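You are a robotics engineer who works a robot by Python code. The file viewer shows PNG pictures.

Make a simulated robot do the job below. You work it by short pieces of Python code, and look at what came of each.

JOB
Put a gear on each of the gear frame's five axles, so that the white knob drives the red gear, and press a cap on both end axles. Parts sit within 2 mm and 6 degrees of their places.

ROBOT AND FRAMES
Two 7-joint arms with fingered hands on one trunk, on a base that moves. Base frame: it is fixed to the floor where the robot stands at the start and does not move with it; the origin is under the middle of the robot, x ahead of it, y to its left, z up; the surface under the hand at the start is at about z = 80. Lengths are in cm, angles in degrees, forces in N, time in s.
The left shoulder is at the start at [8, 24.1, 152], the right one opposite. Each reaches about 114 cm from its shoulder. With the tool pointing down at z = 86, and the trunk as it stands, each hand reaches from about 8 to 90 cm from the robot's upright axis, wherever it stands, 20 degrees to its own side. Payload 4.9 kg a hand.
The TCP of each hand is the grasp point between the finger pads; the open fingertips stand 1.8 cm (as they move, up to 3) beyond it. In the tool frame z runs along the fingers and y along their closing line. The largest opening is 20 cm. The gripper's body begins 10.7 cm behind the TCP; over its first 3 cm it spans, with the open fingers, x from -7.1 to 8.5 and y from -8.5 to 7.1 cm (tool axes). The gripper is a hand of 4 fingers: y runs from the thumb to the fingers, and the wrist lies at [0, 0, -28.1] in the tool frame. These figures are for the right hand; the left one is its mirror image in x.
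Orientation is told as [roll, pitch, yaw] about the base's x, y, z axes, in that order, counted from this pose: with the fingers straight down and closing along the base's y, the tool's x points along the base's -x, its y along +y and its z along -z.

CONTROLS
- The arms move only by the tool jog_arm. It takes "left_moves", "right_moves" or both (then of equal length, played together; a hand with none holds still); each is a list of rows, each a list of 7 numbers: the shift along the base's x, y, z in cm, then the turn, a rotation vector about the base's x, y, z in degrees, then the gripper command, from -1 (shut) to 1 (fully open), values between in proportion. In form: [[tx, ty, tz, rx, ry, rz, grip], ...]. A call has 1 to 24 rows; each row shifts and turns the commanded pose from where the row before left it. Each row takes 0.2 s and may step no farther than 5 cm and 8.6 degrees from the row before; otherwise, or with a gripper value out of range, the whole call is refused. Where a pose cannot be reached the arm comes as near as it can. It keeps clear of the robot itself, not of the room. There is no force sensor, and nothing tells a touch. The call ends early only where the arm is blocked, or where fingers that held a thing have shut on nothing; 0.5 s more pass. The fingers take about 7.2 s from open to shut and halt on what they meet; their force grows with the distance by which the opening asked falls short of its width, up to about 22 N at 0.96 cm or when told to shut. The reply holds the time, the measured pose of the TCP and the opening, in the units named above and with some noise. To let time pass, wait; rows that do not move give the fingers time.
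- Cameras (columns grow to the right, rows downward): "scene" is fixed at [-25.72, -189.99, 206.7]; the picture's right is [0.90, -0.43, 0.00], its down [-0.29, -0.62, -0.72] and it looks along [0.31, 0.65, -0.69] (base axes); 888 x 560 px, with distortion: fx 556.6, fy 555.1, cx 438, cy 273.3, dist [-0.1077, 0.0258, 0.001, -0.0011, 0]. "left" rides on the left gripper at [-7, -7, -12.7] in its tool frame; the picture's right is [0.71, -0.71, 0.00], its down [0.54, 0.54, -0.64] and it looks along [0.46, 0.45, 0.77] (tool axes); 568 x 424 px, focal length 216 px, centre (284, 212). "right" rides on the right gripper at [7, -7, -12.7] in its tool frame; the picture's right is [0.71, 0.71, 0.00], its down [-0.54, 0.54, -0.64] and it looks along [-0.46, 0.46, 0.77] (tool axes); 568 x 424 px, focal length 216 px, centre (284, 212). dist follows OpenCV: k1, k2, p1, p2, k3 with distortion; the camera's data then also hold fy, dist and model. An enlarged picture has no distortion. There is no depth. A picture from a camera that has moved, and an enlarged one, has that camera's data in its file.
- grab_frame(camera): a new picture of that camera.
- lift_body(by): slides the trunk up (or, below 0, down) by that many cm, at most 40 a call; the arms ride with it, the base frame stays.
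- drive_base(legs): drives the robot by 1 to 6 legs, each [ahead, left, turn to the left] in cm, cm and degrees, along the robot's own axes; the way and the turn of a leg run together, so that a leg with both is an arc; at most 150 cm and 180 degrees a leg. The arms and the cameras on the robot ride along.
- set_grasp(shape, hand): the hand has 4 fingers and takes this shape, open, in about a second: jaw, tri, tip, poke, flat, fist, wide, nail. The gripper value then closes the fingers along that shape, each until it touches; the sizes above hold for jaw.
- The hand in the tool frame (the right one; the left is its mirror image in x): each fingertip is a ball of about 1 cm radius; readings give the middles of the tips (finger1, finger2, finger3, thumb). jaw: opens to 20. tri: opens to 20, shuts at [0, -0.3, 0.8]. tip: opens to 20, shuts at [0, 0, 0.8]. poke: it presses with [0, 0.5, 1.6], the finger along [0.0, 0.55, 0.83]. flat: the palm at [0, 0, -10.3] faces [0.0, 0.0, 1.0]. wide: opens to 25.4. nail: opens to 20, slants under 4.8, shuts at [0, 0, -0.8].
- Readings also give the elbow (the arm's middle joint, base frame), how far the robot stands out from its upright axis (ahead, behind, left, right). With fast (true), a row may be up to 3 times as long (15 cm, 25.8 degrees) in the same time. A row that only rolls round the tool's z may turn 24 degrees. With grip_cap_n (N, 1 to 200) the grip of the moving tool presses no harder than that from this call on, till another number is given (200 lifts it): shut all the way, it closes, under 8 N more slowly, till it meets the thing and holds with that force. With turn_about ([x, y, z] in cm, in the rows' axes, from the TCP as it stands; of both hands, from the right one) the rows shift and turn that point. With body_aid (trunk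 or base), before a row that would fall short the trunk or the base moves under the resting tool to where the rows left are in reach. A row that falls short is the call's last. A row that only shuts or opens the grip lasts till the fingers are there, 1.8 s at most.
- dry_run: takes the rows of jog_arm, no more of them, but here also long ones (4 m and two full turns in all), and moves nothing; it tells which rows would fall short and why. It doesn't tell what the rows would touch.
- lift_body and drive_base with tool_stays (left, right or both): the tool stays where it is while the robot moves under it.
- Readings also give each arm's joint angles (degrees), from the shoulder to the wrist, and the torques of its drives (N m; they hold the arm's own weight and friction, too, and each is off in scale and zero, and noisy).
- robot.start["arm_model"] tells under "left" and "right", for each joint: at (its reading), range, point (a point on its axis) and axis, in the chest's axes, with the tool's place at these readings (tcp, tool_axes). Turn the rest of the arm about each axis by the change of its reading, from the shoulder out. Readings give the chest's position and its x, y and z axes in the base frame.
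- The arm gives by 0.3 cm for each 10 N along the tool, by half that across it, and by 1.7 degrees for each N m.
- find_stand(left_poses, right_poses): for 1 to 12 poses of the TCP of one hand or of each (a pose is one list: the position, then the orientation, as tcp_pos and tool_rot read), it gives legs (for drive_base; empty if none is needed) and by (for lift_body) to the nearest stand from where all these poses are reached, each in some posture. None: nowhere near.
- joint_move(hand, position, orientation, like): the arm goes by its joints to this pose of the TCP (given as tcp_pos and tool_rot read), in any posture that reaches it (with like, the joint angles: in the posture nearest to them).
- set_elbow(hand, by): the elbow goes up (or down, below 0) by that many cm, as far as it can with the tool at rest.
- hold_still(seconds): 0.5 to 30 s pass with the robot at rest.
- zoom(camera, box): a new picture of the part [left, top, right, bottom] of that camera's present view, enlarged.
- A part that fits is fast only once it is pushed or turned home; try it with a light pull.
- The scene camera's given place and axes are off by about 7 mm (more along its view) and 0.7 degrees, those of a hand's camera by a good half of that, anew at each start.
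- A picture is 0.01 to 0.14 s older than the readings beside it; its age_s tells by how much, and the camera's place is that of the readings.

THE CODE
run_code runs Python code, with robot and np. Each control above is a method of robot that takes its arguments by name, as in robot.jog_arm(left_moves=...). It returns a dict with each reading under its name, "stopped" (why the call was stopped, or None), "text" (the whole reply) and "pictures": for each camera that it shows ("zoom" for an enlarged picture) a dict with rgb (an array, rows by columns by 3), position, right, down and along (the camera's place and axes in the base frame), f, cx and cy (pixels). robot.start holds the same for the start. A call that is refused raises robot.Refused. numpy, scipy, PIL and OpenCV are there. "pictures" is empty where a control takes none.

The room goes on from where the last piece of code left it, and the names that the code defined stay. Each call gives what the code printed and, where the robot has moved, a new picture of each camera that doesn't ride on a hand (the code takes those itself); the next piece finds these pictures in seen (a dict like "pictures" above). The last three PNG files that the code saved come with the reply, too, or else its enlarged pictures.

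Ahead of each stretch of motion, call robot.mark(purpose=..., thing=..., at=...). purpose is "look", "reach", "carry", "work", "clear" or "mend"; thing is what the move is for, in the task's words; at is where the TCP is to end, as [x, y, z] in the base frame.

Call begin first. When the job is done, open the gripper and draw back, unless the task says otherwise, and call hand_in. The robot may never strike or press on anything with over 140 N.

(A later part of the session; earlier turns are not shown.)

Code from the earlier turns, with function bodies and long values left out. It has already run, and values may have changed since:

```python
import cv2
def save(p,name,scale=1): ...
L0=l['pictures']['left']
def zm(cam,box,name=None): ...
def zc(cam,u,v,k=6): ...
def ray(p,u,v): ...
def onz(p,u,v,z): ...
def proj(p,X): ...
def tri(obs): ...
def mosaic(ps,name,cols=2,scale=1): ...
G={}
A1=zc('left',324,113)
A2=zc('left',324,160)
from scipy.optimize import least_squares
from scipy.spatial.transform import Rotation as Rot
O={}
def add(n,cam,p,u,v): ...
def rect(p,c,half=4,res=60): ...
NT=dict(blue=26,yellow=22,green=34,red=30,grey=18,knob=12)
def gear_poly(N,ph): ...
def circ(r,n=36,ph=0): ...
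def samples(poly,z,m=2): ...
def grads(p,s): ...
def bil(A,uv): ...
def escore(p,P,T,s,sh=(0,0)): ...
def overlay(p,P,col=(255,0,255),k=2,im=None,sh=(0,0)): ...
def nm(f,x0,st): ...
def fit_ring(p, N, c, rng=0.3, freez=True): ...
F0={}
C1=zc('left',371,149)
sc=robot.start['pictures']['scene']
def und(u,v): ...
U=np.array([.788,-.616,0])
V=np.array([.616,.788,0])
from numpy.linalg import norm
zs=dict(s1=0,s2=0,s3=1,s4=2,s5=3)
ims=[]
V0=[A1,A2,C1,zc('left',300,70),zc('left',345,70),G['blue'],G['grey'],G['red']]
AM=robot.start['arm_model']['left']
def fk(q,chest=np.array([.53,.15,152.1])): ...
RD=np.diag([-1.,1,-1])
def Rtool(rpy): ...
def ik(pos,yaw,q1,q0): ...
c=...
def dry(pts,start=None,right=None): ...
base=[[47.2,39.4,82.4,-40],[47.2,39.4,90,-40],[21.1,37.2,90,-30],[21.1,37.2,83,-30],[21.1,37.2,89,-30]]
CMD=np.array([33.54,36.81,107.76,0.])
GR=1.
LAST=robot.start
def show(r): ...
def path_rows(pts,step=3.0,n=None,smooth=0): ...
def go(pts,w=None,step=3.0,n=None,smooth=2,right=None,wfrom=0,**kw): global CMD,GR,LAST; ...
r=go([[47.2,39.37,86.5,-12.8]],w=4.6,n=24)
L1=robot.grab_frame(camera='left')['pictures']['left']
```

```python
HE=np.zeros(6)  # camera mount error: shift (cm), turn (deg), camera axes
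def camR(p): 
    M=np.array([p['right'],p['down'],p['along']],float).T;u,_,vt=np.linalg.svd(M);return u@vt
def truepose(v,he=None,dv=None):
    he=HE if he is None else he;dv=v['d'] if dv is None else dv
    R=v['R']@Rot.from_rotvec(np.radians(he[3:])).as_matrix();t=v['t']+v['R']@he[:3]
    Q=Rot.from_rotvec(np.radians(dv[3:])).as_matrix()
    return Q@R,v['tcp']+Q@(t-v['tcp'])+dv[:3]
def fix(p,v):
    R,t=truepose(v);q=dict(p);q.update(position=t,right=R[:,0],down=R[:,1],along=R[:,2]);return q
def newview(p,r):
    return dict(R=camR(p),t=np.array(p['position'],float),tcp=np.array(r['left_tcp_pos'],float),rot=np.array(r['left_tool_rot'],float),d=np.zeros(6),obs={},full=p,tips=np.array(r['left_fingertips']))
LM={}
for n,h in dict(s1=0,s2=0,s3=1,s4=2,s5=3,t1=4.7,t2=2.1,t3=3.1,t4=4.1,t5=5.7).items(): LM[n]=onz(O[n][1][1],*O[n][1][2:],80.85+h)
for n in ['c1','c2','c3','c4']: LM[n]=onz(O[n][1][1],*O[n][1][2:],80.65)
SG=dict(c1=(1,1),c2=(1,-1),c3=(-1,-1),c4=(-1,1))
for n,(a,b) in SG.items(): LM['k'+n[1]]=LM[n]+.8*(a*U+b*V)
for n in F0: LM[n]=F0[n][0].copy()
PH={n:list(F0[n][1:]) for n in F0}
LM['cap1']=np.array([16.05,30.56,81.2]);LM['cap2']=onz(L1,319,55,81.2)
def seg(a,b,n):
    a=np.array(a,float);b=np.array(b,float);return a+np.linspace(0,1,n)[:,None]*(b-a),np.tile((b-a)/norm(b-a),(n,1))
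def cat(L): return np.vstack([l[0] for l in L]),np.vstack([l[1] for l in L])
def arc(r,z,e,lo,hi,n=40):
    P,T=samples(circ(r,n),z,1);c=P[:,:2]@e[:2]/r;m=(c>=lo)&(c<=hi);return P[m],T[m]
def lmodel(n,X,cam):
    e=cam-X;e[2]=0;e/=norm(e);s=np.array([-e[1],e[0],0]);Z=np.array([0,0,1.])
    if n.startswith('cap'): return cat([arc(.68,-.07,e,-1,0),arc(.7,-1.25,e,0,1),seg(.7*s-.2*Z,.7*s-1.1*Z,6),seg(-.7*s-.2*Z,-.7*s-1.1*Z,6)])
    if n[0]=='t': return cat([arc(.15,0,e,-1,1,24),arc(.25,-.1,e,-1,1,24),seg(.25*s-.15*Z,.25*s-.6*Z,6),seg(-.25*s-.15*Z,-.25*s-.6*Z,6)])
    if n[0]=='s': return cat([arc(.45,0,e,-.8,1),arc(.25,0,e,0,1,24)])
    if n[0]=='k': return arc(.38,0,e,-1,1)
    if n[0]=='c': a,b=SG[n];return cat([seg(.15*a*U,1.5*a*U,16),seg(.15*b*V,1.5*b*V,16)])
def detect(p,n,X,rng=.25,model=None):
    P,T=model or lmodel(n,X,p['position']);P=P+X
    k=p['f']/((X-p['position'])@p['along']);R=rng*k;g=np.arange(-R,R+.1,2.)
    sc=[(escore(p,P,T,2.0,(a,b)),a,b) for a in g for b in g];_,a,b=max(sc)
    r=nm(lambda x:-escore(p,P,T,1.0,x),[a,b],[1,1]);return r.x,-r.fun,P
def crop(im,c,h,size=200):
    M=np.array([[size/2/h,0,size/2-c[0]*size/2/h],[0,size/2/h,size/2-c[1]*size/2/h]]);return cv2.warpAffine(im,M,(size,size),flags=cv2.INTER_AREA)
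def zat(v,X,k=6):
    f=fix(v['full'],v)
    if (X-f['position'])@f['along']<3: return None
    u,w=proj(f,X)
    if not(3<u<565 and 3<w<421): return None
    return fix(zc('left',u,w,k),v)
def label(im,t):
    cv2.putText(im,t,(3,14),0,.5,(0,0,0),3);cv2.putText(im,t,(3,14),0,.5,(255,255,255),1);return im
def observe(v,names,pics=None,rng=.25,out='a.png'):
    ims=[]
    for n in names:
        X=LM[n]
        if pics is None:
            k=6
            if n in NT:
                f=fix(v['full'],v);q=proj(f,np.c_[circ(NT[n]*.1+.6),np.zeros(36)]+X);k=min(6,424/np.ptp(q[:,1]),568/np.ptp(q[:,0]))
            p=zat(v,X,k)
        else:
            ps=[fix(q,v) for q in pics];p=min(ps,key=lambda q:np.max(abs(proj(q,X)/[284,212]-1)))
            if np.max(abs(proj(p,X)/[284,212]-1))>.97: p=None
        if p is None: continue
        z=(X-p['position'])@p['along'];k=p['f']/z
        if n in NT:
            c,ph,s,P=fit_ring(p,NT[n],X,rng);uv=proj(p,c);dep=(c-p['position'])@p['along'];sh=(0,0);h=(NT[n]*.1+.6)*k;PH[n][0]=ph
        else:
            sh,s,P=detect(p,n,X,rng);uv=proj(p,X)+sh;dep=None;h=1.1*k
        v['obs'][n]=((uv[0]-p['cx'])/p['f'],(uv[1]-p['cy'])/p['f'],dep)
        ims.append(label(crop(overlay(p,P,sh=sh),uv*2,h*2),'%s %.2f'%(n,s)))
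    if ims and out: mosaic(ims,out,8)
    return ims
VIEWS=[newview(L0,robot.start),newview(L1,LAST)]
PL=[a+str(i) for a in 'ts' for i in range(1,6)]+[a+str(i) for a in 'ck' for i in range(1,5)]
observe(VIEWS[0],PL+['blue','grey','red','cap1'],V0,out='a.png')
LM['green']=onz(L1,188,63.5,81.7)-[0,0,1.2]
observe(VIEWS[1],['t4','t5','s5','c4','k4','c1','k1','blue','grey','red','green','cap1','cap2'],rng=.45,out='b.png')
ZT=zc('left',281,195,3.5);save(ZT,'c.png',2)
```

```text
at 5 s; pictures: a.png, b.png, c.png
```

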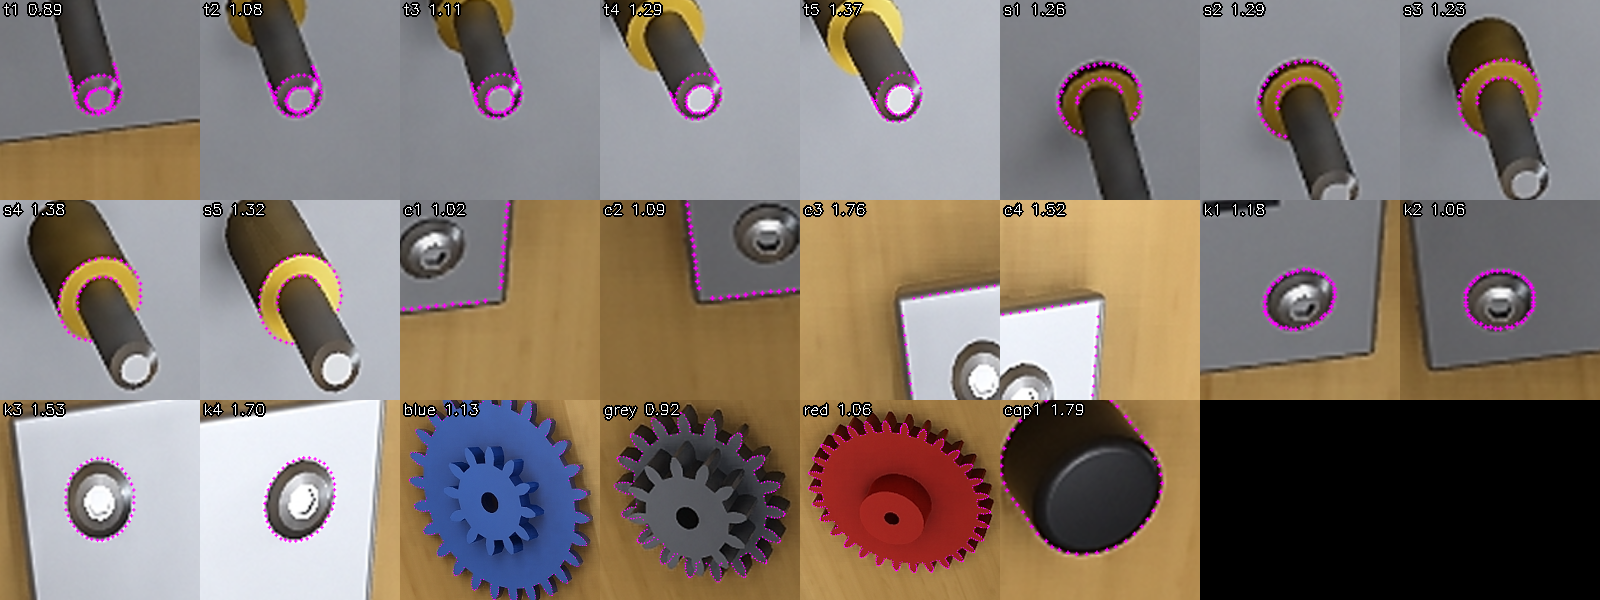

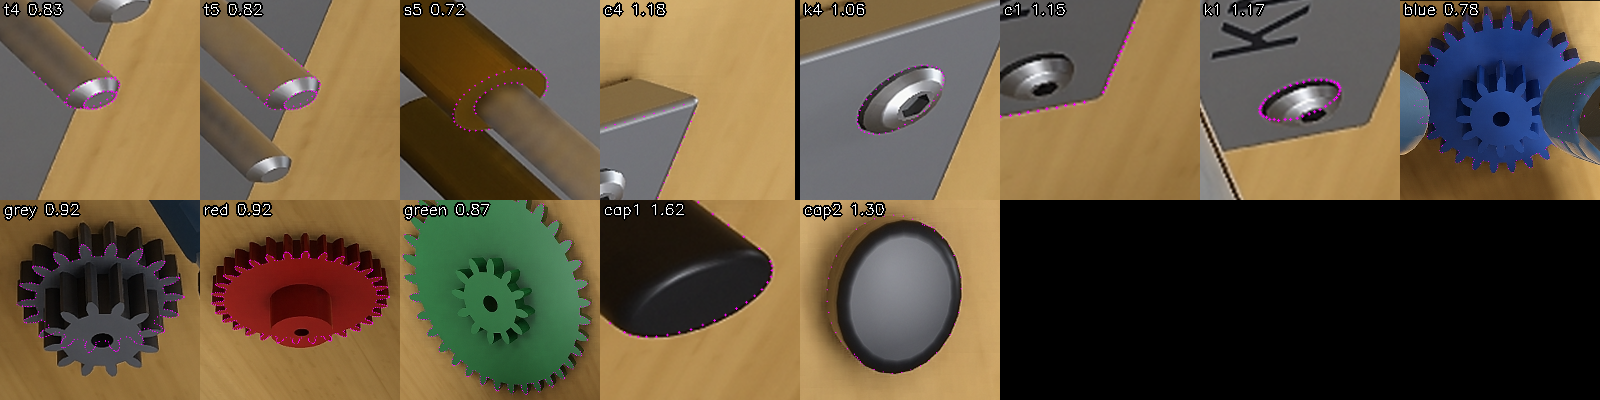

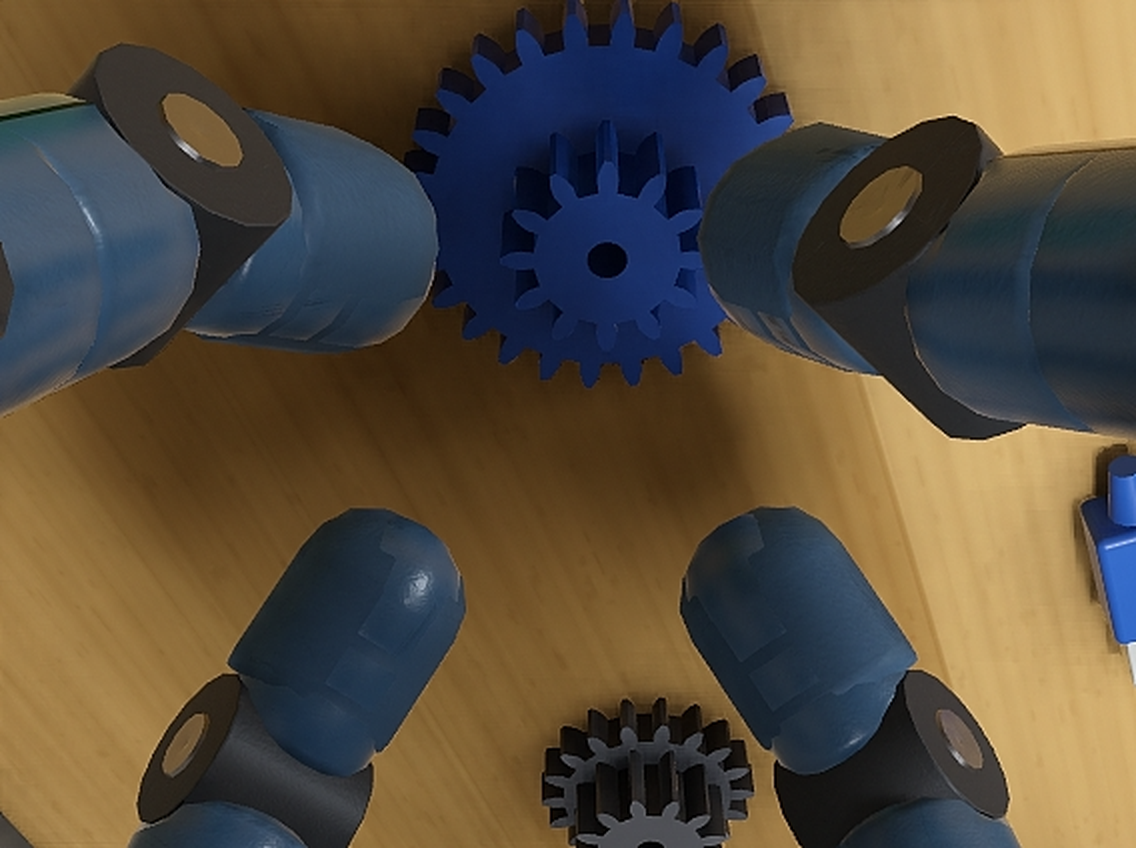

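```python
def nrm(p,pts,k=1): return [((u/k-p['cx'])/p['f'],(v/k-p['cy'])/p['f']) for u,v in pts]
TIPOBS=[(1,1,nrm(ZT,[(465,603),(458,565),(437,533),(403,514),(365,508),(330,519),(455,638)],2)),
(1,2,nrm(ZT,[(680,603),(686,566),(706,535),(742,514),(780,506),(815,518),(690,637)],2)),
(1,0,nrm(ZT,[(439,245),(433,205),(415,172),(431,283),(409,322)],2)),
(1,3,nrm(ZT,[(698,245),(704,207),(722,172),(706,281),(730,318)],2)),
(0,1,nrm(zc('left',203,275),[(228,103),(245,80),(272,66),(300,63),(325,70),(345,90),(360,115)])),
(0,2,nrm(zc('left',362,275),[(u-568,v) for u,v in [(771,110),(785,82),(805,64),(830,58),(862,63),(887,80),(902,103)]]))]
for v in VIEWS:
    Rt=Rtool(v['rot']);print(Rt.T@(v['t']-v['tcp']),(Rt.T@v['R']).T.ravel()*100)
CT=np.mean([Rtool(v['rot']).T@(v['t']-v['tcp']) for v in VIEWS],0)
CR=Rot.from_matrix([Rtool(v['rot']).T@v['R'] for v in VIEWS]).mean().as_matrix()
def camtool(he=None):
    he=HE if he is None else he
    return CR@Rot.from_rotvec(np.radians(he[3:])).as_matrix(),CT+CR@he[:3]
SIG=dict(t=.008,s=.015,c=.05,k=.025)
def ba(verbose=True,views=None):
    global HE,RHO
    VS=views or VIEWS
    names=sorted({n for v in VS for n in v['obs']});ix={n:i for i,n in enumerate(names)};nv=len(VS)
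    X0=np.array([LM[n] for n in names])
    def res(x,rep=False):
        he=x[:6];rho=x[6];dv=x[7:7+6*nv].reshape(-1,6);X=x[7+6*nv:].reshape(-1,3);r=[he/[.25,.25,.25,.25,.25,.25],[(rho-1)/.03],(dv/[.035,.035,.035,.1,.1,.1]).ravel(),((X-X0)/3).ravel()]
        for k,v in enumerate(VS):
            if not v['obs']: continue
            R,t=truepose(v,he,dv[k]);ns=list(v['obs']);Y=(X[[ix[n] for n in ns]]-t)@R
            d=np.array([[*v['obs'][n][:2],1] for n in ns]);d/=norm(d,axis=1)[:,None]
            e=np.cross(Y,d);sg=np.array([.012 if n in NT else .04 if n.startswith('cap') else SIG[n[0]] for n in ns])
            r.append((e/sg[:,None]).ravel())
            de=[(Y[i,2]-v['obs'][n][2])/(.004*Y[i,2]) for i,n in enumerate(ns) if v['obs'][n][2]];r.append(de)
            if rep and k>=nv-3: print(k,dv[k],{n:round(float(norm(e[i])),3) for i,n in enumerate(ns)},np.array(de))
        Rc,tc=camtool(he)
        for k,f,pts in TIPOBS:
            d=np.c_[pts,np.ones(len(pts))]@Rc.T;d/=norm(d,axis=1)[:,None]
            e=norm(np.cross(VIEWS[k]['tips'][f]-tc,d),axis=1)-rho;r.append(e/.09)
            if rep and nv<3: print('tip',k,f,e)
        g=lambda n:X[ix[n]]
        for i,h in zip(range(1,6),(0,0,1,2,3)):
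            r.append((g('t%d'%i)-g('s%d'%i))[:2]/.005);r.append([(g('s%d'%i)[2]-g('s2')[2]-h)/.02])
        r.append([(g('t3')[2]-g('t2')[2]-1)/.01,(g('t4')[2]-g('t3')[2]-1)/.01])
        for a in 'ck': r.append([(g(a+str(i))[2]-g(a+'1')[2])/.02 for i in (2,3,4)])
        r.append([(g(n)[2]-g('grey')[2])/.01 for n in ('blue','red','green','yellow') if n in ix]);r.append([(g('cap1')[2]-g('cap2')[2])/.02])
        return np.concatenate(r)
    x=np.r_[HE,1,np.ravel([v['d'] for v in VS]),X0.ravel()]
    s=least_squares(res,x,loss='soft_l1',f_scale=2,max_nfev=30);x=s.x
    HE=x[:6];RHO=x[6]
    for k,v in enumerate(VS): v['d']=x[7+6*k:13+6*k]
    for n,X in zip(names,x[7+6*nv:].reshape(-1,3)): LM[n]=X
    if verbose:
        res(x,True);sd=np.sqrt(np.diag(np.linalg.pinv(s.jac.T@s.jac)));print('HE',HE,sd[:6],'rho',round(RHO,3),'cost',round(s.cost,1))
        print({n:LM[n].round(2).tolist() for n in names if n[0] not in 'kc' or n[1] not in '234'})
        print([round(norm((LM['t%d'%(i+1)]-LM['t%d'%i])[:2]),3) for i in range(1,5)])
ba();print(PH)
```

```text
[ -7.04  -6.85 -12.55] [ 70.83 -70.59  -0.07  53.96  54.21 -64.41  45.51  45.58  76.49]
[ -6.94  -6.78 -12.56] [ 70.63 -70.79   0.19  54.31  54.01 -64.29  45.41  45.51  76.6 ]
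0 [-0.01  0.    0.    0.   -0.    0.06] {'t1': 0.001, 't2': 0.007, 't3': 0.003, 't4': 0.003, 't5': 0.003, 's1': 0.004, 's2': 0.03, 's3': 0.011, 's4': 0.007, 's5': 0.003, 'c1': 0.004, 'c2': 0.0, 'c3': 0.0, 'c4': 0.015, 'k1': 0.005, 'k2': 0.0, 'k3': 0.0, 'k4': 0.01, 'blue': 0.003, 'grey': 0.002, 'red': 0.001, 'cap1': 0.007} [ 0.12 -0.35  0.19]
1 [ 0.01 -0.   -0.   -0.03  0.05 -0.05] {'t4': 0.003, 't5': 0.001, 's5': 0.006, 'c4': 0.016, 'k4': 0.011, 'c1': 0.007, 'k1': 0.008, 'blue': 0.003, 'grey': 0.003, 'red': 0.003, 'green': 0.001, 'cap1': 0.007, 'cap2': 0.0} [-0.04 -0.89  0.03  0.36]
tip 1 1 [ 0.   -0.02 -0.01 -0.01  0.02  0.04  0.01]
tip 1 2 [ 0.   -0.02 -0.03 -0.04  0.02  0.02  0.01]
tip 1 0 [ 0.01  0.05  0.08 -0.02 -0.01]
tip 1 3 [ 0.08  0.1   0.12  0.04 -0.  ]
tip 0 1 [-0.04 -0.02 -0.03 -0.01  0.01  0.01  0.11]
tip 0 2 [ 0.04 -0.02 -0.02 -0.04 -0.04 -0.03 -0.01]
HE [ 0.28  0.08 -0.1   0.08  0.19  0.27] [0.05 0.04 0.09 0.1  0.14 0.12] rho 1.043 cost 12.1
{'blue': [46.92, 38.99, 80.54], 'c1': [12.38, 37.67, 80.6], 'cap1': [15.48, 30.2, 81.05], 'cap2': [49.57, 30.65, 81.05], 'green': [56.76, 35.67, 80.54], 'grey': [39.8, 48.65, 80.54], 'k1': [13.48, 37.82, 80.58], 'red': [33.64, 58.33, 80.54], 's1': [19.14, 40.19, 80.79], 's2': [20.84, 36.82, 80.79], 's3': [24.25, 36.94, 81.8], 's4': [25.98, 32.66, 82.79], 's5': [30.11, 31.71, 83.8], 't1': [19.14, 40.19, 85.63], 't2': [20.84, 36.82, 83.02], 't3': [24.25, 36.94, 84.01], 't4': [25.98, 32.66, 85.01], 't5': [30.11, 31.71, 86.62]}
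[np.float64(3.782), np.float64(3.407), np.float64(4.626), np.float64(4.23)]
{'blue': [np.float64(6.961407438106706), np.float64(2.16318894004164)], 'grey': [np.float64(15.623443414939018), np.float64(15.108062222567028)], 'red': [np.float64(0.2661592110345482)], 'yellow': [np.float64(9.233250711702475), np.float64(1.0733496339349062)], 'green': [np.float64(9.632794538090716), np.float64(17.074578324116487)]}
at 5 s; pictures: 076_zoom.png, 077_zoom.png
```

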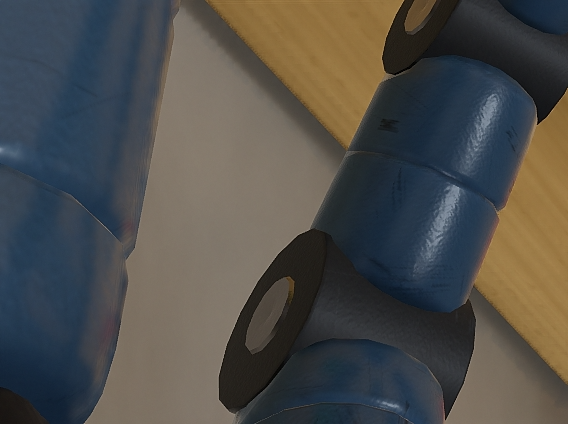

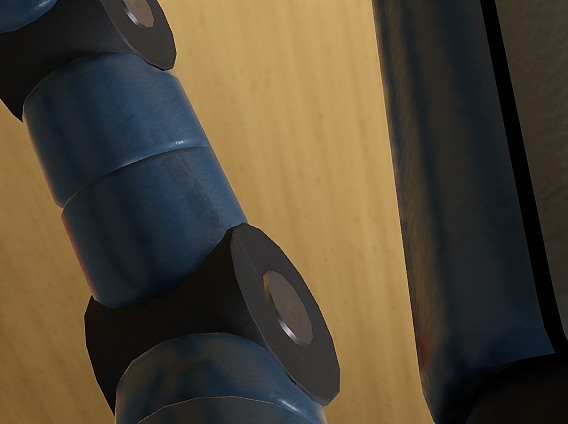

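```python
def tcp_of(v):
    # true tool pose of a view
    R,t=truepose(v);Rc,tc=camtool();Rt=R@Rc.T
    return t-Rt@tc,Rt
def rpy(Rt): return Rot.from_matrix(Rt@RD).as_euler('xyz',degrees=True)
def look(name='c.png'):
    p=robot.grab_frame(camera='left')['pictures']['left'];v=newview(p,LAST)
    if name: save(p,name,2)
    t,Rt=tcp_of(v);print('  tcp by camera pose',t,rpy(Rt));return v
r=go([[46.8,39.13,82.52,-12.8]],w=3.6,step=1.0)
v=look(None);VIEWS.append(v)
observe(v,['blue','grey','red','green','cap2','cap1','t5','t4'],rng=.2);ba()
save(zc('left',281,195,3.5),'b.png',2)
```

```text
t 7.0 tcp [46.93, 38.95, 82.68] [-0.1, 0.0, -12.6] cmd [ 46.8   39.13  82.52 -12.8 ] w 3.6 stop None
  tips [[-2.66, -0.03, 0.73], [0.02, 2.75, 0.74], [2.88, 0.01, 0.82], [0.02, -2.74, 0.71]]
  q [-83.4, -42.7, 63.2, 106.2, 37.5, -84.8, 101.3] tau [-0.78, -21.41, 7.18, 7.29, 0.08, 0.05, -0.31] chest [0.49, 0.05, 151.95]
  tcp by camera pose [47.05 38.87 82.68] [ -0.26  -0.06 -12.54]
0 [ 0.   -0.02  0.01 -0.02 -0.05  0.1 ] {'t1': 0.001, 't2': 0.007, 't3': 0.003, 't4': 0.004, 't5': 0.002, 's1': 0.002, 's2': 0.03, 's3': 0.01, 's4': 0.006, 's5': 0.004, 'c1': 0.005, 'c2': 0.0, 'c3': 0.0, 'c4': 0.019, 'k1': 0.004, 'k2': 0.0, 'k3': 0.0, 'k4': 0.007, 'blue': 0.004, 'grey': 0.004, 'red': 0.002, 'cap1': 0.006} [ 0.2  -0.32  0.16]
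1 [ 0.04 -0.04  0.01 -0.09  0.05 -0.02] {'t4': 0.001, 't5': 0.003, 's5': 0.005, 'c4': 0.02, 'k4': 0.009, 'c1': 0.008, 'k1': 0.008, 'blue': 0.003, 'grey': 0.002, 'red': 0.003, 'green': 0.006, 'cap1': 0.006, 'cap2': 0.015} [ 0.22 -0.75  0.08  0.53]
2 [-0.04  0.08 -0.02  0.09  0.05 -0.11] {'blue': 0.007, 'grey': 0.002, 'red': 0.004, 'green': 0.004, 'cap2': 0.015, 't5': 0.003, 't4': 0.003} [-0.09 -0.97 -0.31  0.53]
HE [ 0.29  0.07 -0.1   0.07  0.15  0.35] [0.05 0.04 0.09 0.08 0.14 0.12] rho 1.043 cost 19.5
{'blue': [46.93, 38.94, 80.54], 'c1': [12.43, 37.64, 80.65], 'cap1': [15.53, 30.18, 81.11], 'cap2': [49.57, 30.6, 81.11], 'green': [56.79, 35.61, 80.54], 'grey': [39.82, 48.61, 80.54], 'k1': [13.53, 37.79, 80.63], 'red': [33.67, 58.29, 80.54], 's1': [19.18, 40.16, 80.82], 's2': [20.88, 36.78, 80.82], 's3': [24.28, 36.91, 81.83], 's4': [26.01, 32.62, 82.83], 's5': [30.13, 31.68, 83.83], 't1': [19.18, 40.16, 85.66], 't2': [20.87, 36.79, 83.05], 't3': [24.28, 36.91, 84.05], 't4': [26.01, 32.62, 85.05], 't5': [30.13, 31.68, 86.65]}
[np.float64(3.778), np.float64(3.404), np.float64(4.622), np.float64(4.226)]
at 7 s; pictures: scene, a.png, b.png
```

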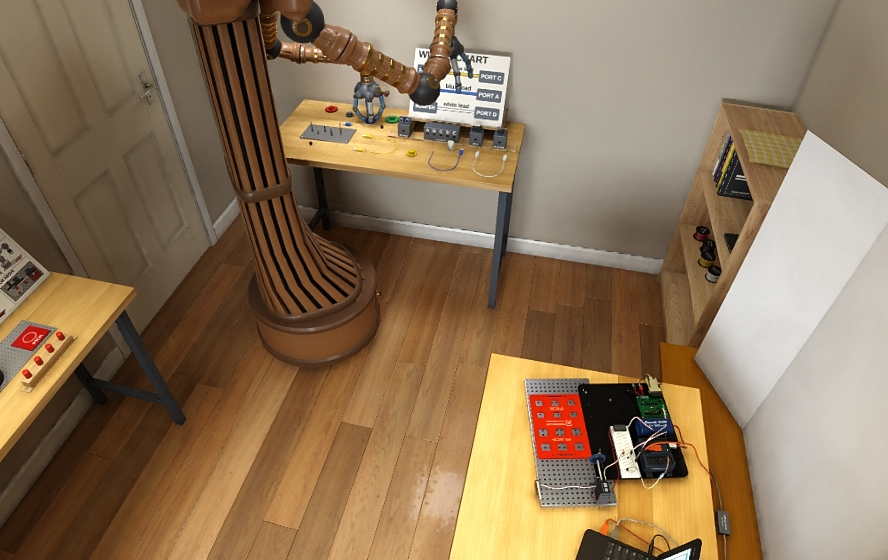

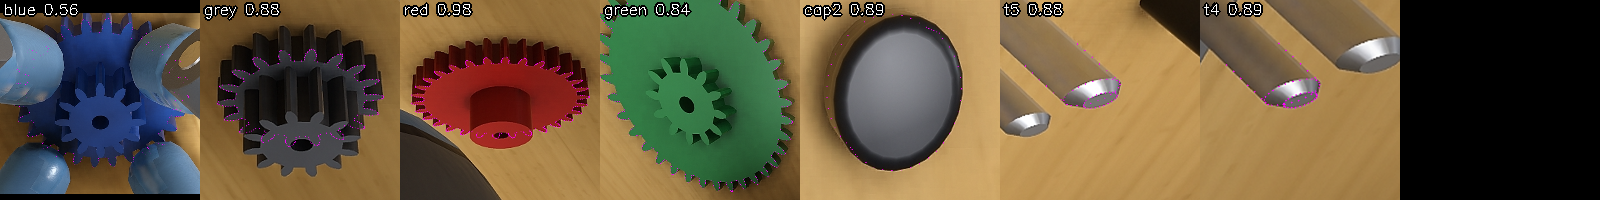

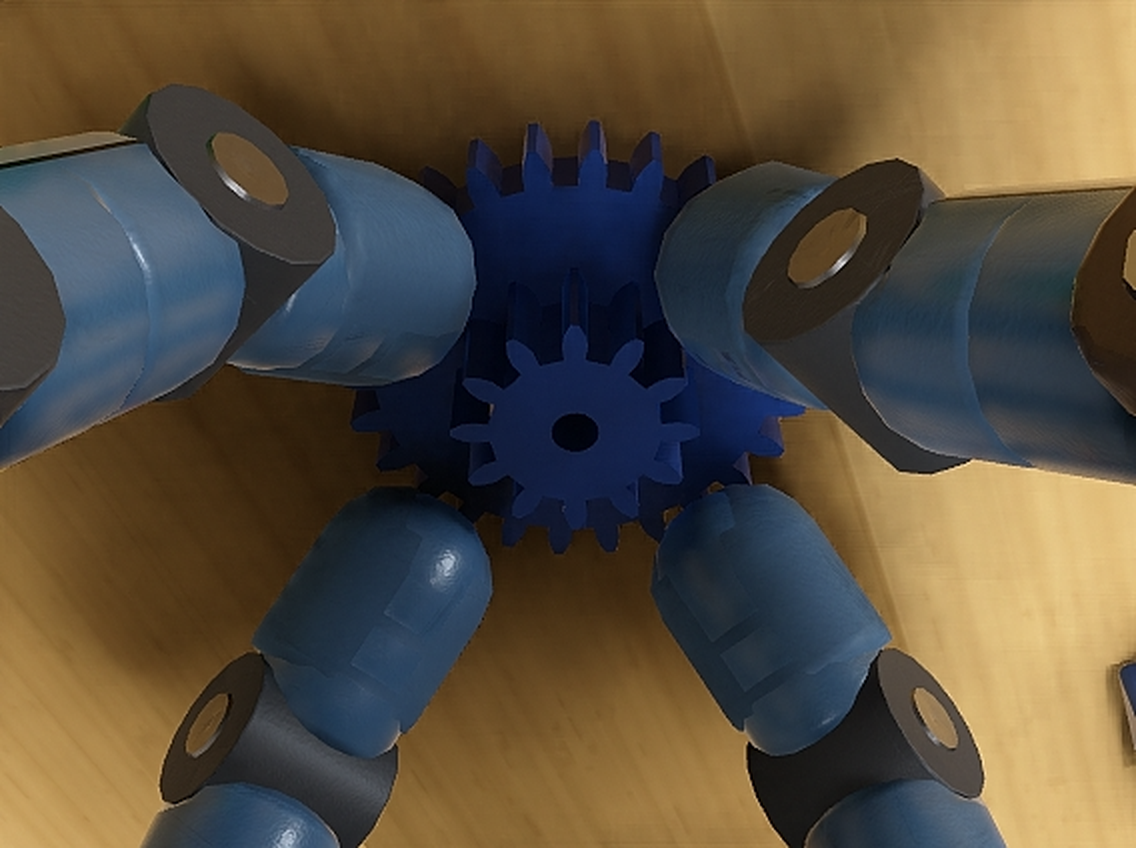

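```python
def scrop(X,h=70,size=800):
    f=dict(sc);d=np.array(X,float)-sc['position'];x=np.array([d@sc['right'],d@sc['down']])/(d@sc['along']);r2=x@x
    uv=x*(1-.1077*r2+.0258*r2*r2)*556+[438,273.3]
    p=zc('scene',*uv);c=proj(p,X)
    M=np.array([[size/2/h,0,size/2-c[0]*size/2/h],[0,size/2/h,size/2-c[1]*size/2/h]]);return cv2.warpAffine(p['rgb'],M,(size,size),flags=cv2.INTER_CUBIC)
def gam(im,g=.55): return (255*(im/255.)**g).astype(np.uint8)
mosaic([gam(scrop([46.9,39,82]),.7),gam(scrop([46.9,39,86],150),.7)],'a.png')
mosaic([gam(zc('left',250,215)['rgb']),gam(zc('left',312,215)['rgb']),gam(zc('left',250,170)['rgb']),gam(zc('left',312,170)['rgb'])],'b.png',2,1.4)
```

```text
at 7 s; pictures: a.png, b.png
```

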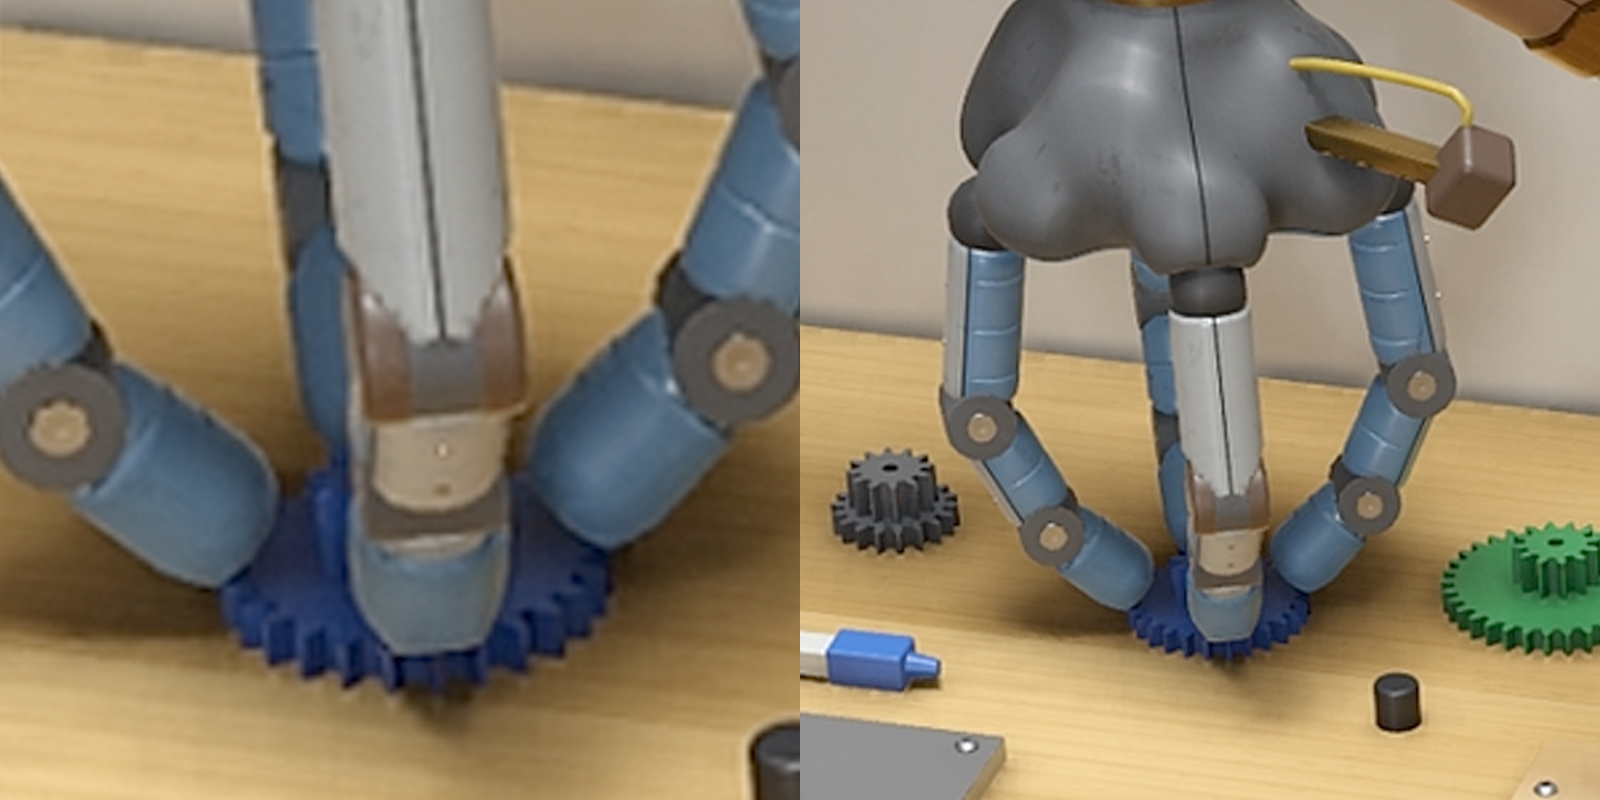

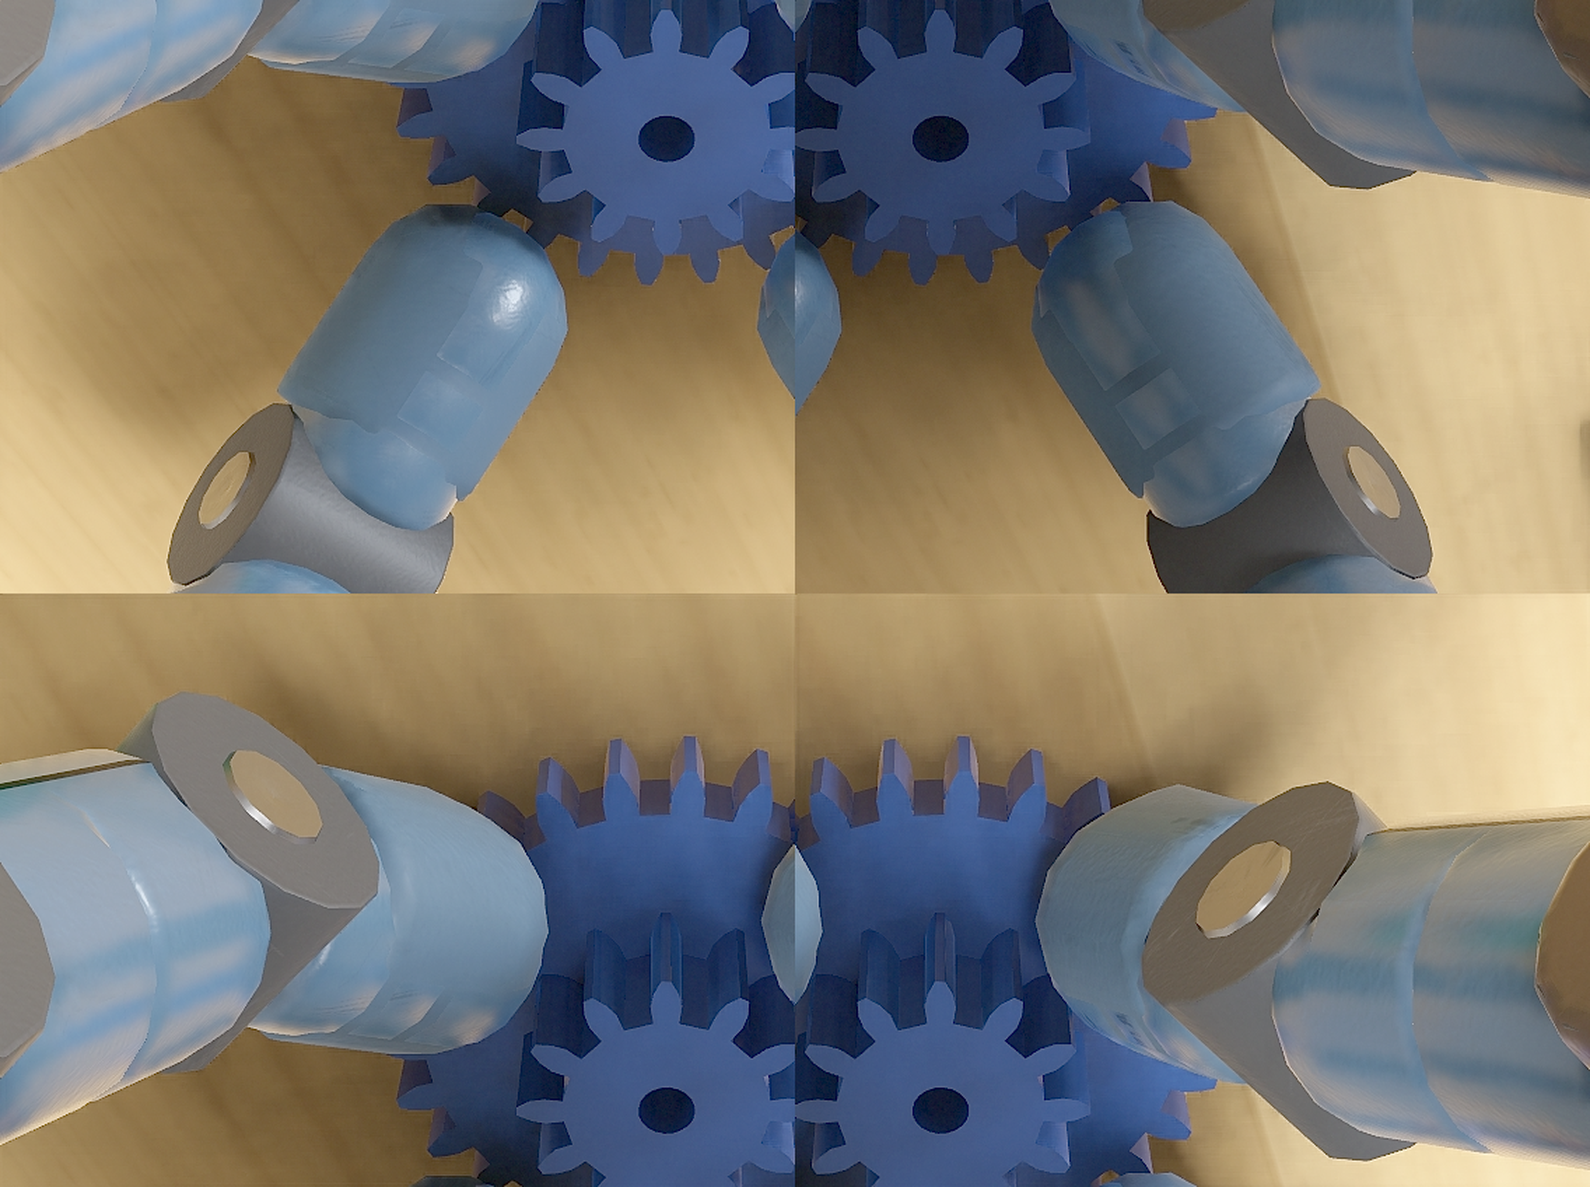

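```python
def grip(w,dz=0.,cap=None,extra=1):
    global GR,LAST,CMD
    GR=float(max(-1,w/10-1));kw={} if cap is None else dict(grip_cap_n=cap)
    rows=([[0,0,dz,0,0,0,GR]] if dz else [])+[[0,0,0,0,0,0,GR]]*extra
    LAST=robot.jog_arm(left_moves=rows,**kw);CMD=CMD+[0,0,dz,0];show(LAST);return LAST
r=grip(0,.2,cap=12)
ZG=zc('left',281,190,4)
mosaic([gam(scrop([46.9,39,82]),.7),cv2.resize(gam(ZG['rgb']),None,fx=1.6,fy=1.6)],'a.png')
```

```text
t 7.9 tcp [46.88, 38.98, 82.73] [-0.1, 0.1, -12.6] cmd [ 46.8   39.13  82.72 -12.8 ] w 2.55 stop None
  tips [[-2.24, -0.07, 0.81], [0.02, 2.75, 0.74], [2.08, -0.04, 0.77], [-0.03, -2.2, 0.82]]
  q [-83.3, -42.7, 63.2, 106.3, 37.4, -84.9, 101.4] tau [-1.39, -22.11, 7.89, 8.67, -0.12, 0.32, -0.27] chest [0.52, 0.09, 151.94]
at 8 s; pictures: scene, a.png
```

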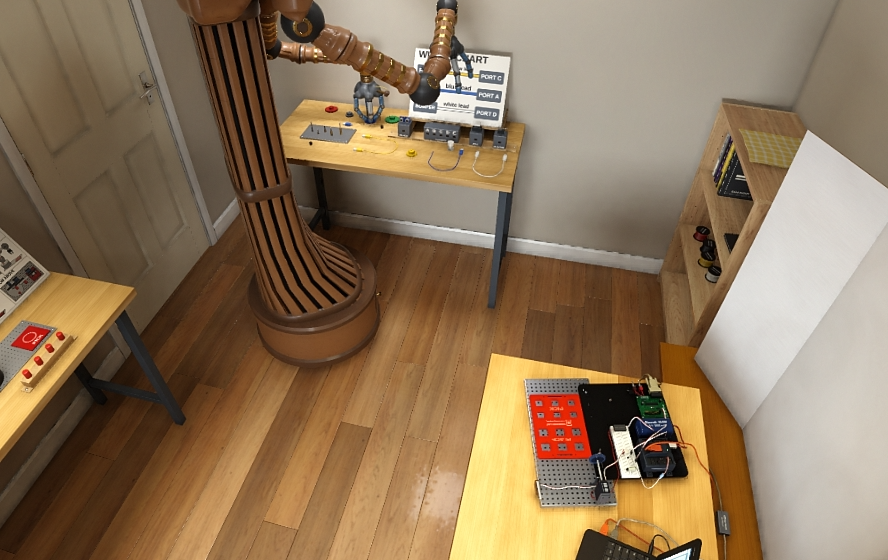

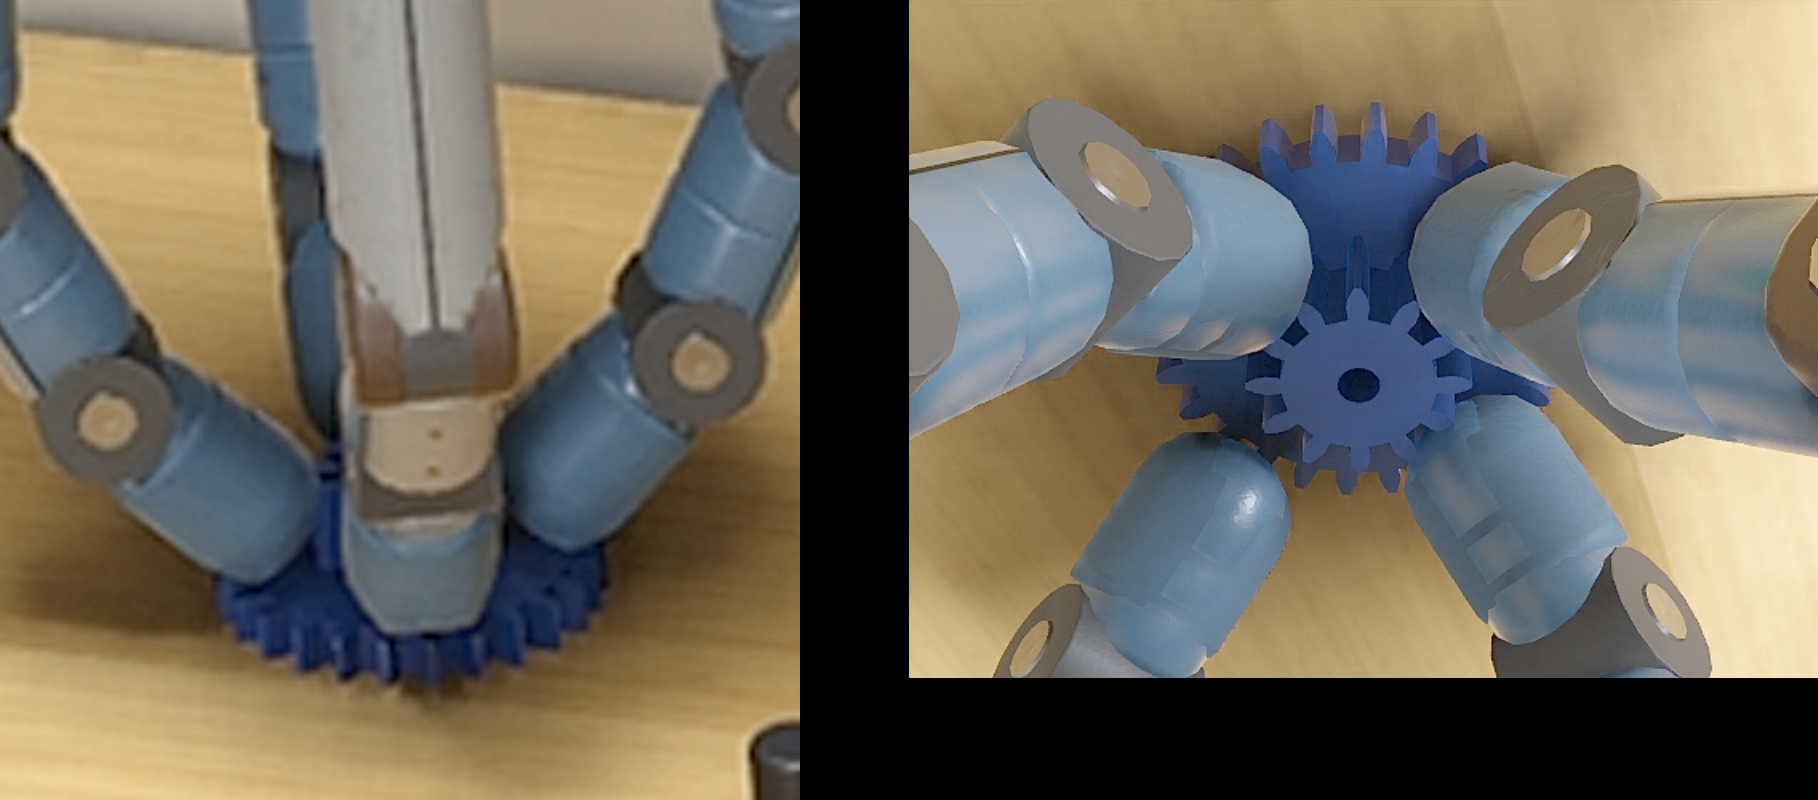

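```python
r=grip(0,.15,extra=2)
ZG=zc('left',281,190,4)
mosaic([gam(scrop([46.9,39,82]),.7),cv2.resize(gam(ZG['rgb']),None,fx=1.6,fy=1.6)],'a.png')
```

```text
t 9.3 tcp [46.83, 38.91, 82.72] [0.0, 0.1, -12.7] cmd [ 46.8   39.13  82.87 -12.8 ] w 2.52 stop None
  tips [[-1.97, 0.05, 0.58], [-0.01, 2.09, 0.49], [1.98, 0.08, 0.72], [-0.06, -1.89, 0.71]]
  q [-83.1, -42.7, 62.9, 106.8, 37.2, -85.1, 101.6] tau [-0.98, -21.8, 8.74, 10.76, 0.09, 0.1, -0.25] chest [0.54, 0.23, 152.01]
at 9 s; pictures: scene, a.png
```

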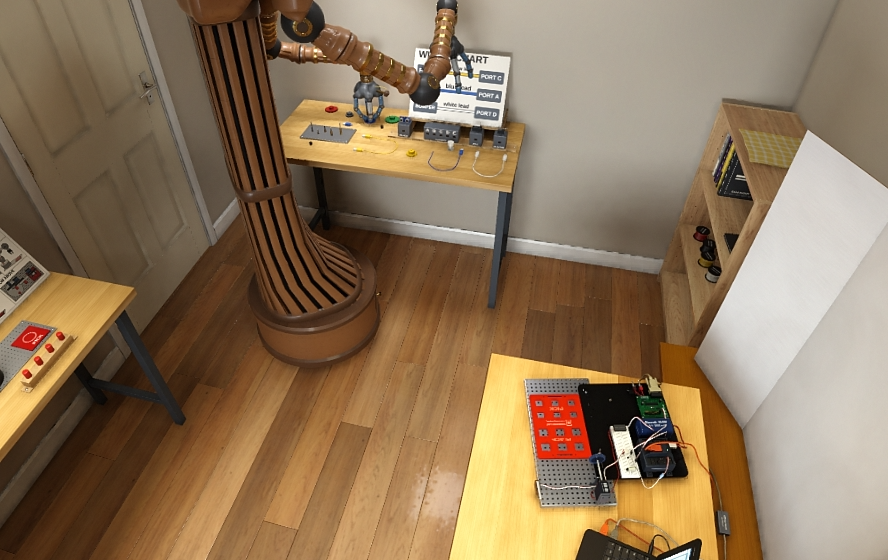

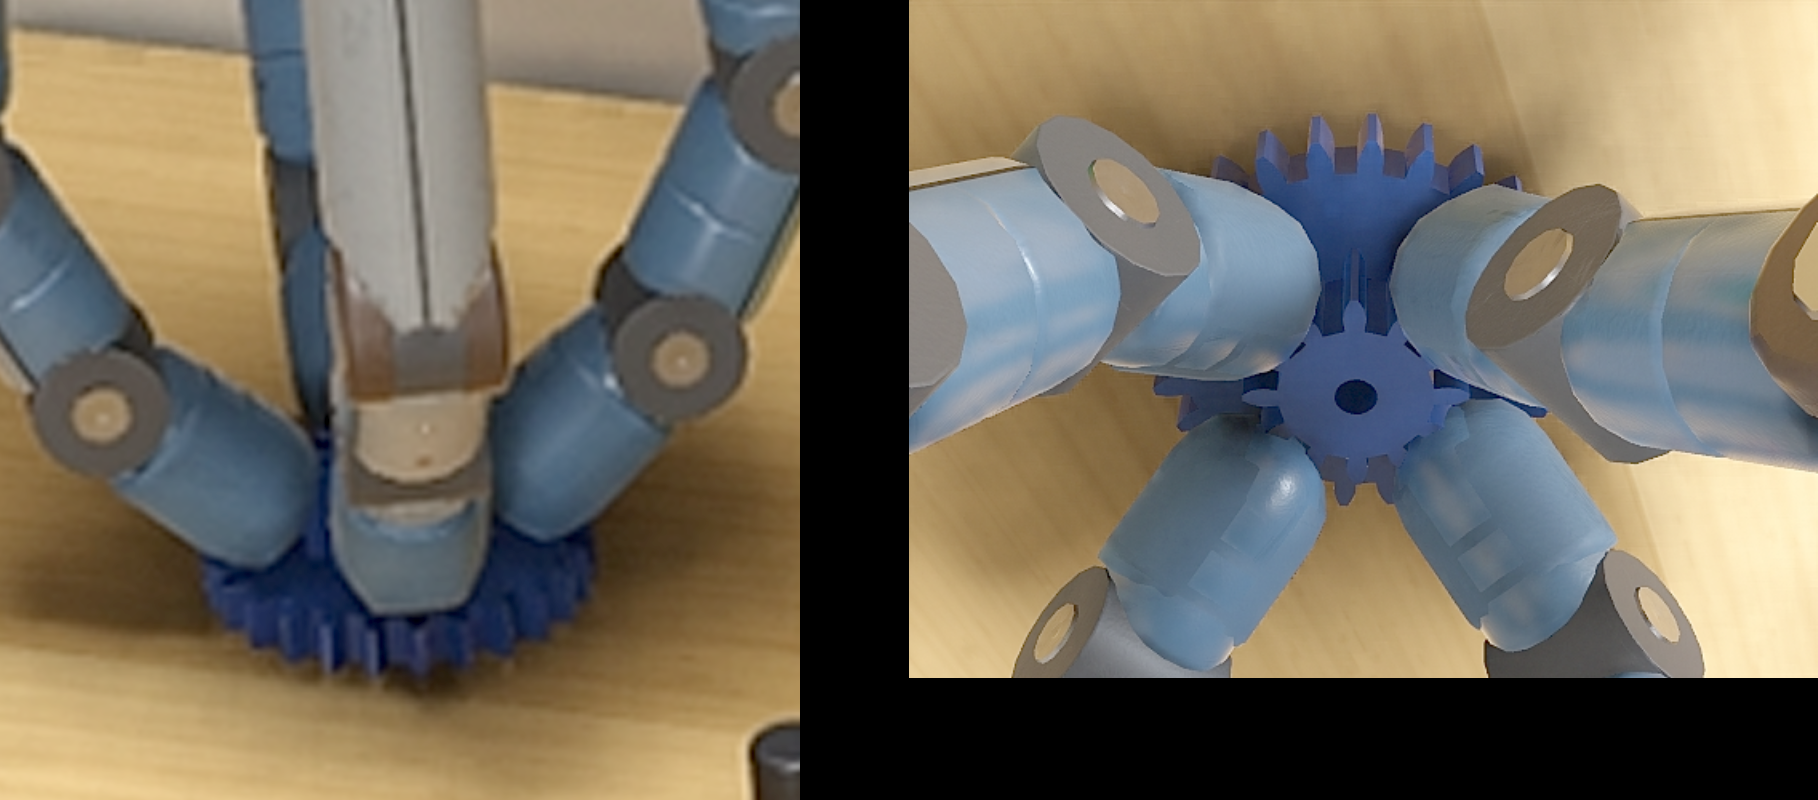

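```python
def inhand(p):
    Rc,tc=camtool();R=RD@Rc;q=dict(p);q.update(position=RD@tc,right=R[:,0],down=R[:,1],along=R[:,2]);return q
def finger_balls(tips):
    B=[]
    for t in np.array(tips)@RD:
        e=np.r_[t[:2],0];e/=norm(e)
        for s in np.linspace(0,2.8,6): B.append((t+s*(e*.74+[0,0,.67]),1.15))
        B.append((t+[0,0,-.6],.85));k=t+2.8*(e*.74+[0,0,.67]);B.append((k,1.45))
        for s in np.linspace(0,4.3,6): B.append((k+s*(e*.45+[0,0,.89]),1.2))
        B.append((k+4.3*(e*.45+[0,0,.89]),1.6))
    return B
def free(cam,P,B):
    D=P-cam;L=norm(D,axis=1);D=D/L[:,None];ok=np.ones(len(P),bool)
    for c,r in B:
        s=D@(c-cam);ok&=~((norm(np.cross(D,c-cam),axis=1)<r)&(s<L+.3))
    return ok
def vis_prism(cam,P,poly,z0,z1):
    # is the ray from P to cam clear of the prism?
    from matplotlib.path import Path
    pa=Path(poly*.995);ok=np.ones(len(P),bool)
    for z in np.linspace(z0,z1,14):
        m=P[:,2]<z-1e-3;Q=P+(cam-P)*((z-P[:,2])/(cam[2]-P[:,2]))[:,None]
        ok&=~(m&pa.contains_points(Q[:,:2]))
    return ok
try: import matplotlib
except Exception:
    def vis_prism(cam,P,poly,z0,z1):
        M=np.zeros((1000,1000),np.uint8);cv2.fillPoly(M,[np.round(poly*.993*100+500).astype(np.int32)],1);ok=np.ones(len(P),bool)
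        for z in np.linspace(z0,z1,14):
            m=P[:,2]<z-.03;Q=P+(cam-P)*((z-P[:,2])/(cam[2]-P[:,2]))[:,None];I=np.clip(np.round(Q[:,:2]*100+500).astype(int),0,999)
            ok&=~(m&(M[I[:,1],I[:,0]]>0))
        return ok
def prisms(n,pw,pp):
    if n=='red': return [(circ(1.1,60),.6,1.8,None),(gear_poly(30,pw),0,.6,'g')]
    if n=='knob': return [(circ(KN['r'],12,pp),KN['z1'],KN['h'],'p'),(gear_poly(12,pw),0,KN['z0'],'g')]
    return [(gear_poly(12,pp),.6,1.8,'g'),(gear_poly(NT[n],pw),0,.6,'g')]
def gmodel(n,pw,pp):
    L=[];pr=prisms(n,pw,pp)
    for poly,z0,z1,k in pr:
        m=8 if k=='p' else 2
        L+=[samples(poly,z1,m),samples(poly,z0,m//2)]
        if k=='g':
            q=np.vstack([poly[3::8],poly[4::8]]);zz=np.linspace(z0+.08,z1-.08,int((z1-z0)/.12))
            P=np.c_[np.repeat(q,len(zz),0),np.tile(zz,len(q))];L.append((P,np.tile([0,0,1.],(len(P),1))))
    L.append(samples(circ(.265,36),pr[0][2],2))
    return cat(L)
def gpose(x): return Rot.from_rotvec(np.radians([x[3],x[4],0])).as_matrix()
def gtop(n): return KN['h'] if n=='knob' else 1.8
def fit_gear(ps,n,x0,B=[],search=True,level=False,keep=None):
    # x: top centre (3), tilt (2), wheel phase, pinion phase
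    x=np.array(x0,float);H=np.array([0,0,gtop(n)])
    def mask(p,x):
        P,T=gmodel(n,x[5],x[6]);R=gpose(x);cam=R.T@(p['position']-x[:3])+H
        W=(P-H)@R.T+x[:3];ok=free(p['position'],W,B)
        for poly,z0,z1,k in prisms(n,x[5],x[6]): ok&=vis_prism(cam,P,poly,z0,z1)
        if keep: ok&=keep(W)
        return ok
    def W(x):
        P,T=gmodel(n,x[5],x[6]);R=gpose(x);return (P-H)@R.T+x[:3],T@R.T
    def sc_(x,s,ms):
        P,T=W(x);return np.mean([escore(p,P[m],T[m],s) for p,m in zip(ps,ms)])
    if search:
        p=ps[0];sh,_,_=detect(p,'',x[:3],.45,samples(circ(.265,36),0,1));x[:3]=onz(p,*(proj(p,x[:3])+sh),x[2])
        for i,N in ((6,12),(5,NT[n])):
            c=[]
            for ph in np.arange(0,360/N,360/N/12): y=x.copy();y[i]=ph;c.append((sc_(y,3.0,[mask(p,y) for p in ps]),ph))
            x[i]=max(c)[1]
    fr=[0,1,2,5,6] if level else list(range(7))
    d=x[:3]-ps[0]['position'];d/=d[2]
    for s in (3.0,1.6,1.0):
        ms=[mask(p,x) for p in ps]
        def full(y):
            e=np.zeros(7);e[fr]=y;e[:2]+=d[:2]*e[2];return x+e
        r=nm(lambda y:-sc_(full(y),s,ms),np.zeros(len(fr)),np.array([.02,.02,.08,.8,.8,.5,1])[fr]*s/1.5);x=full(r.x)
    P,_=W(x);bot=x[:3]-gpose(x)@H
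    ims=[overlay(dict(p,rgb=gam(p['rgb'],.7)),P[m]) for p,m in zip(ps,ms)]
    print('  ',n,'top',x[:3].round(3),'tilt',x[3:5],'phases',x[5:],'bottom',bot,'score %.2f'%-r.fun)
    return x,bot,ims
import time;t0=time.time()
GX,GB,ims=fit_gear([inhand(zc('left',283,180,5))],'blue',[0,0,-.85,0,0,6,15],finger_balls(LAST['left_fingertips']))
mosaic(ims,'a.png',1);print(time.time()-t0)
```

```text
blue top [-0.12  0.29 -0.89] tilt [0.31 0.06] phases [ 5.65 14.94] bottom [-0.13  0.3  -2.69] score 0.84
2.7325432300567627
at 9 s; pictures: a.png
```

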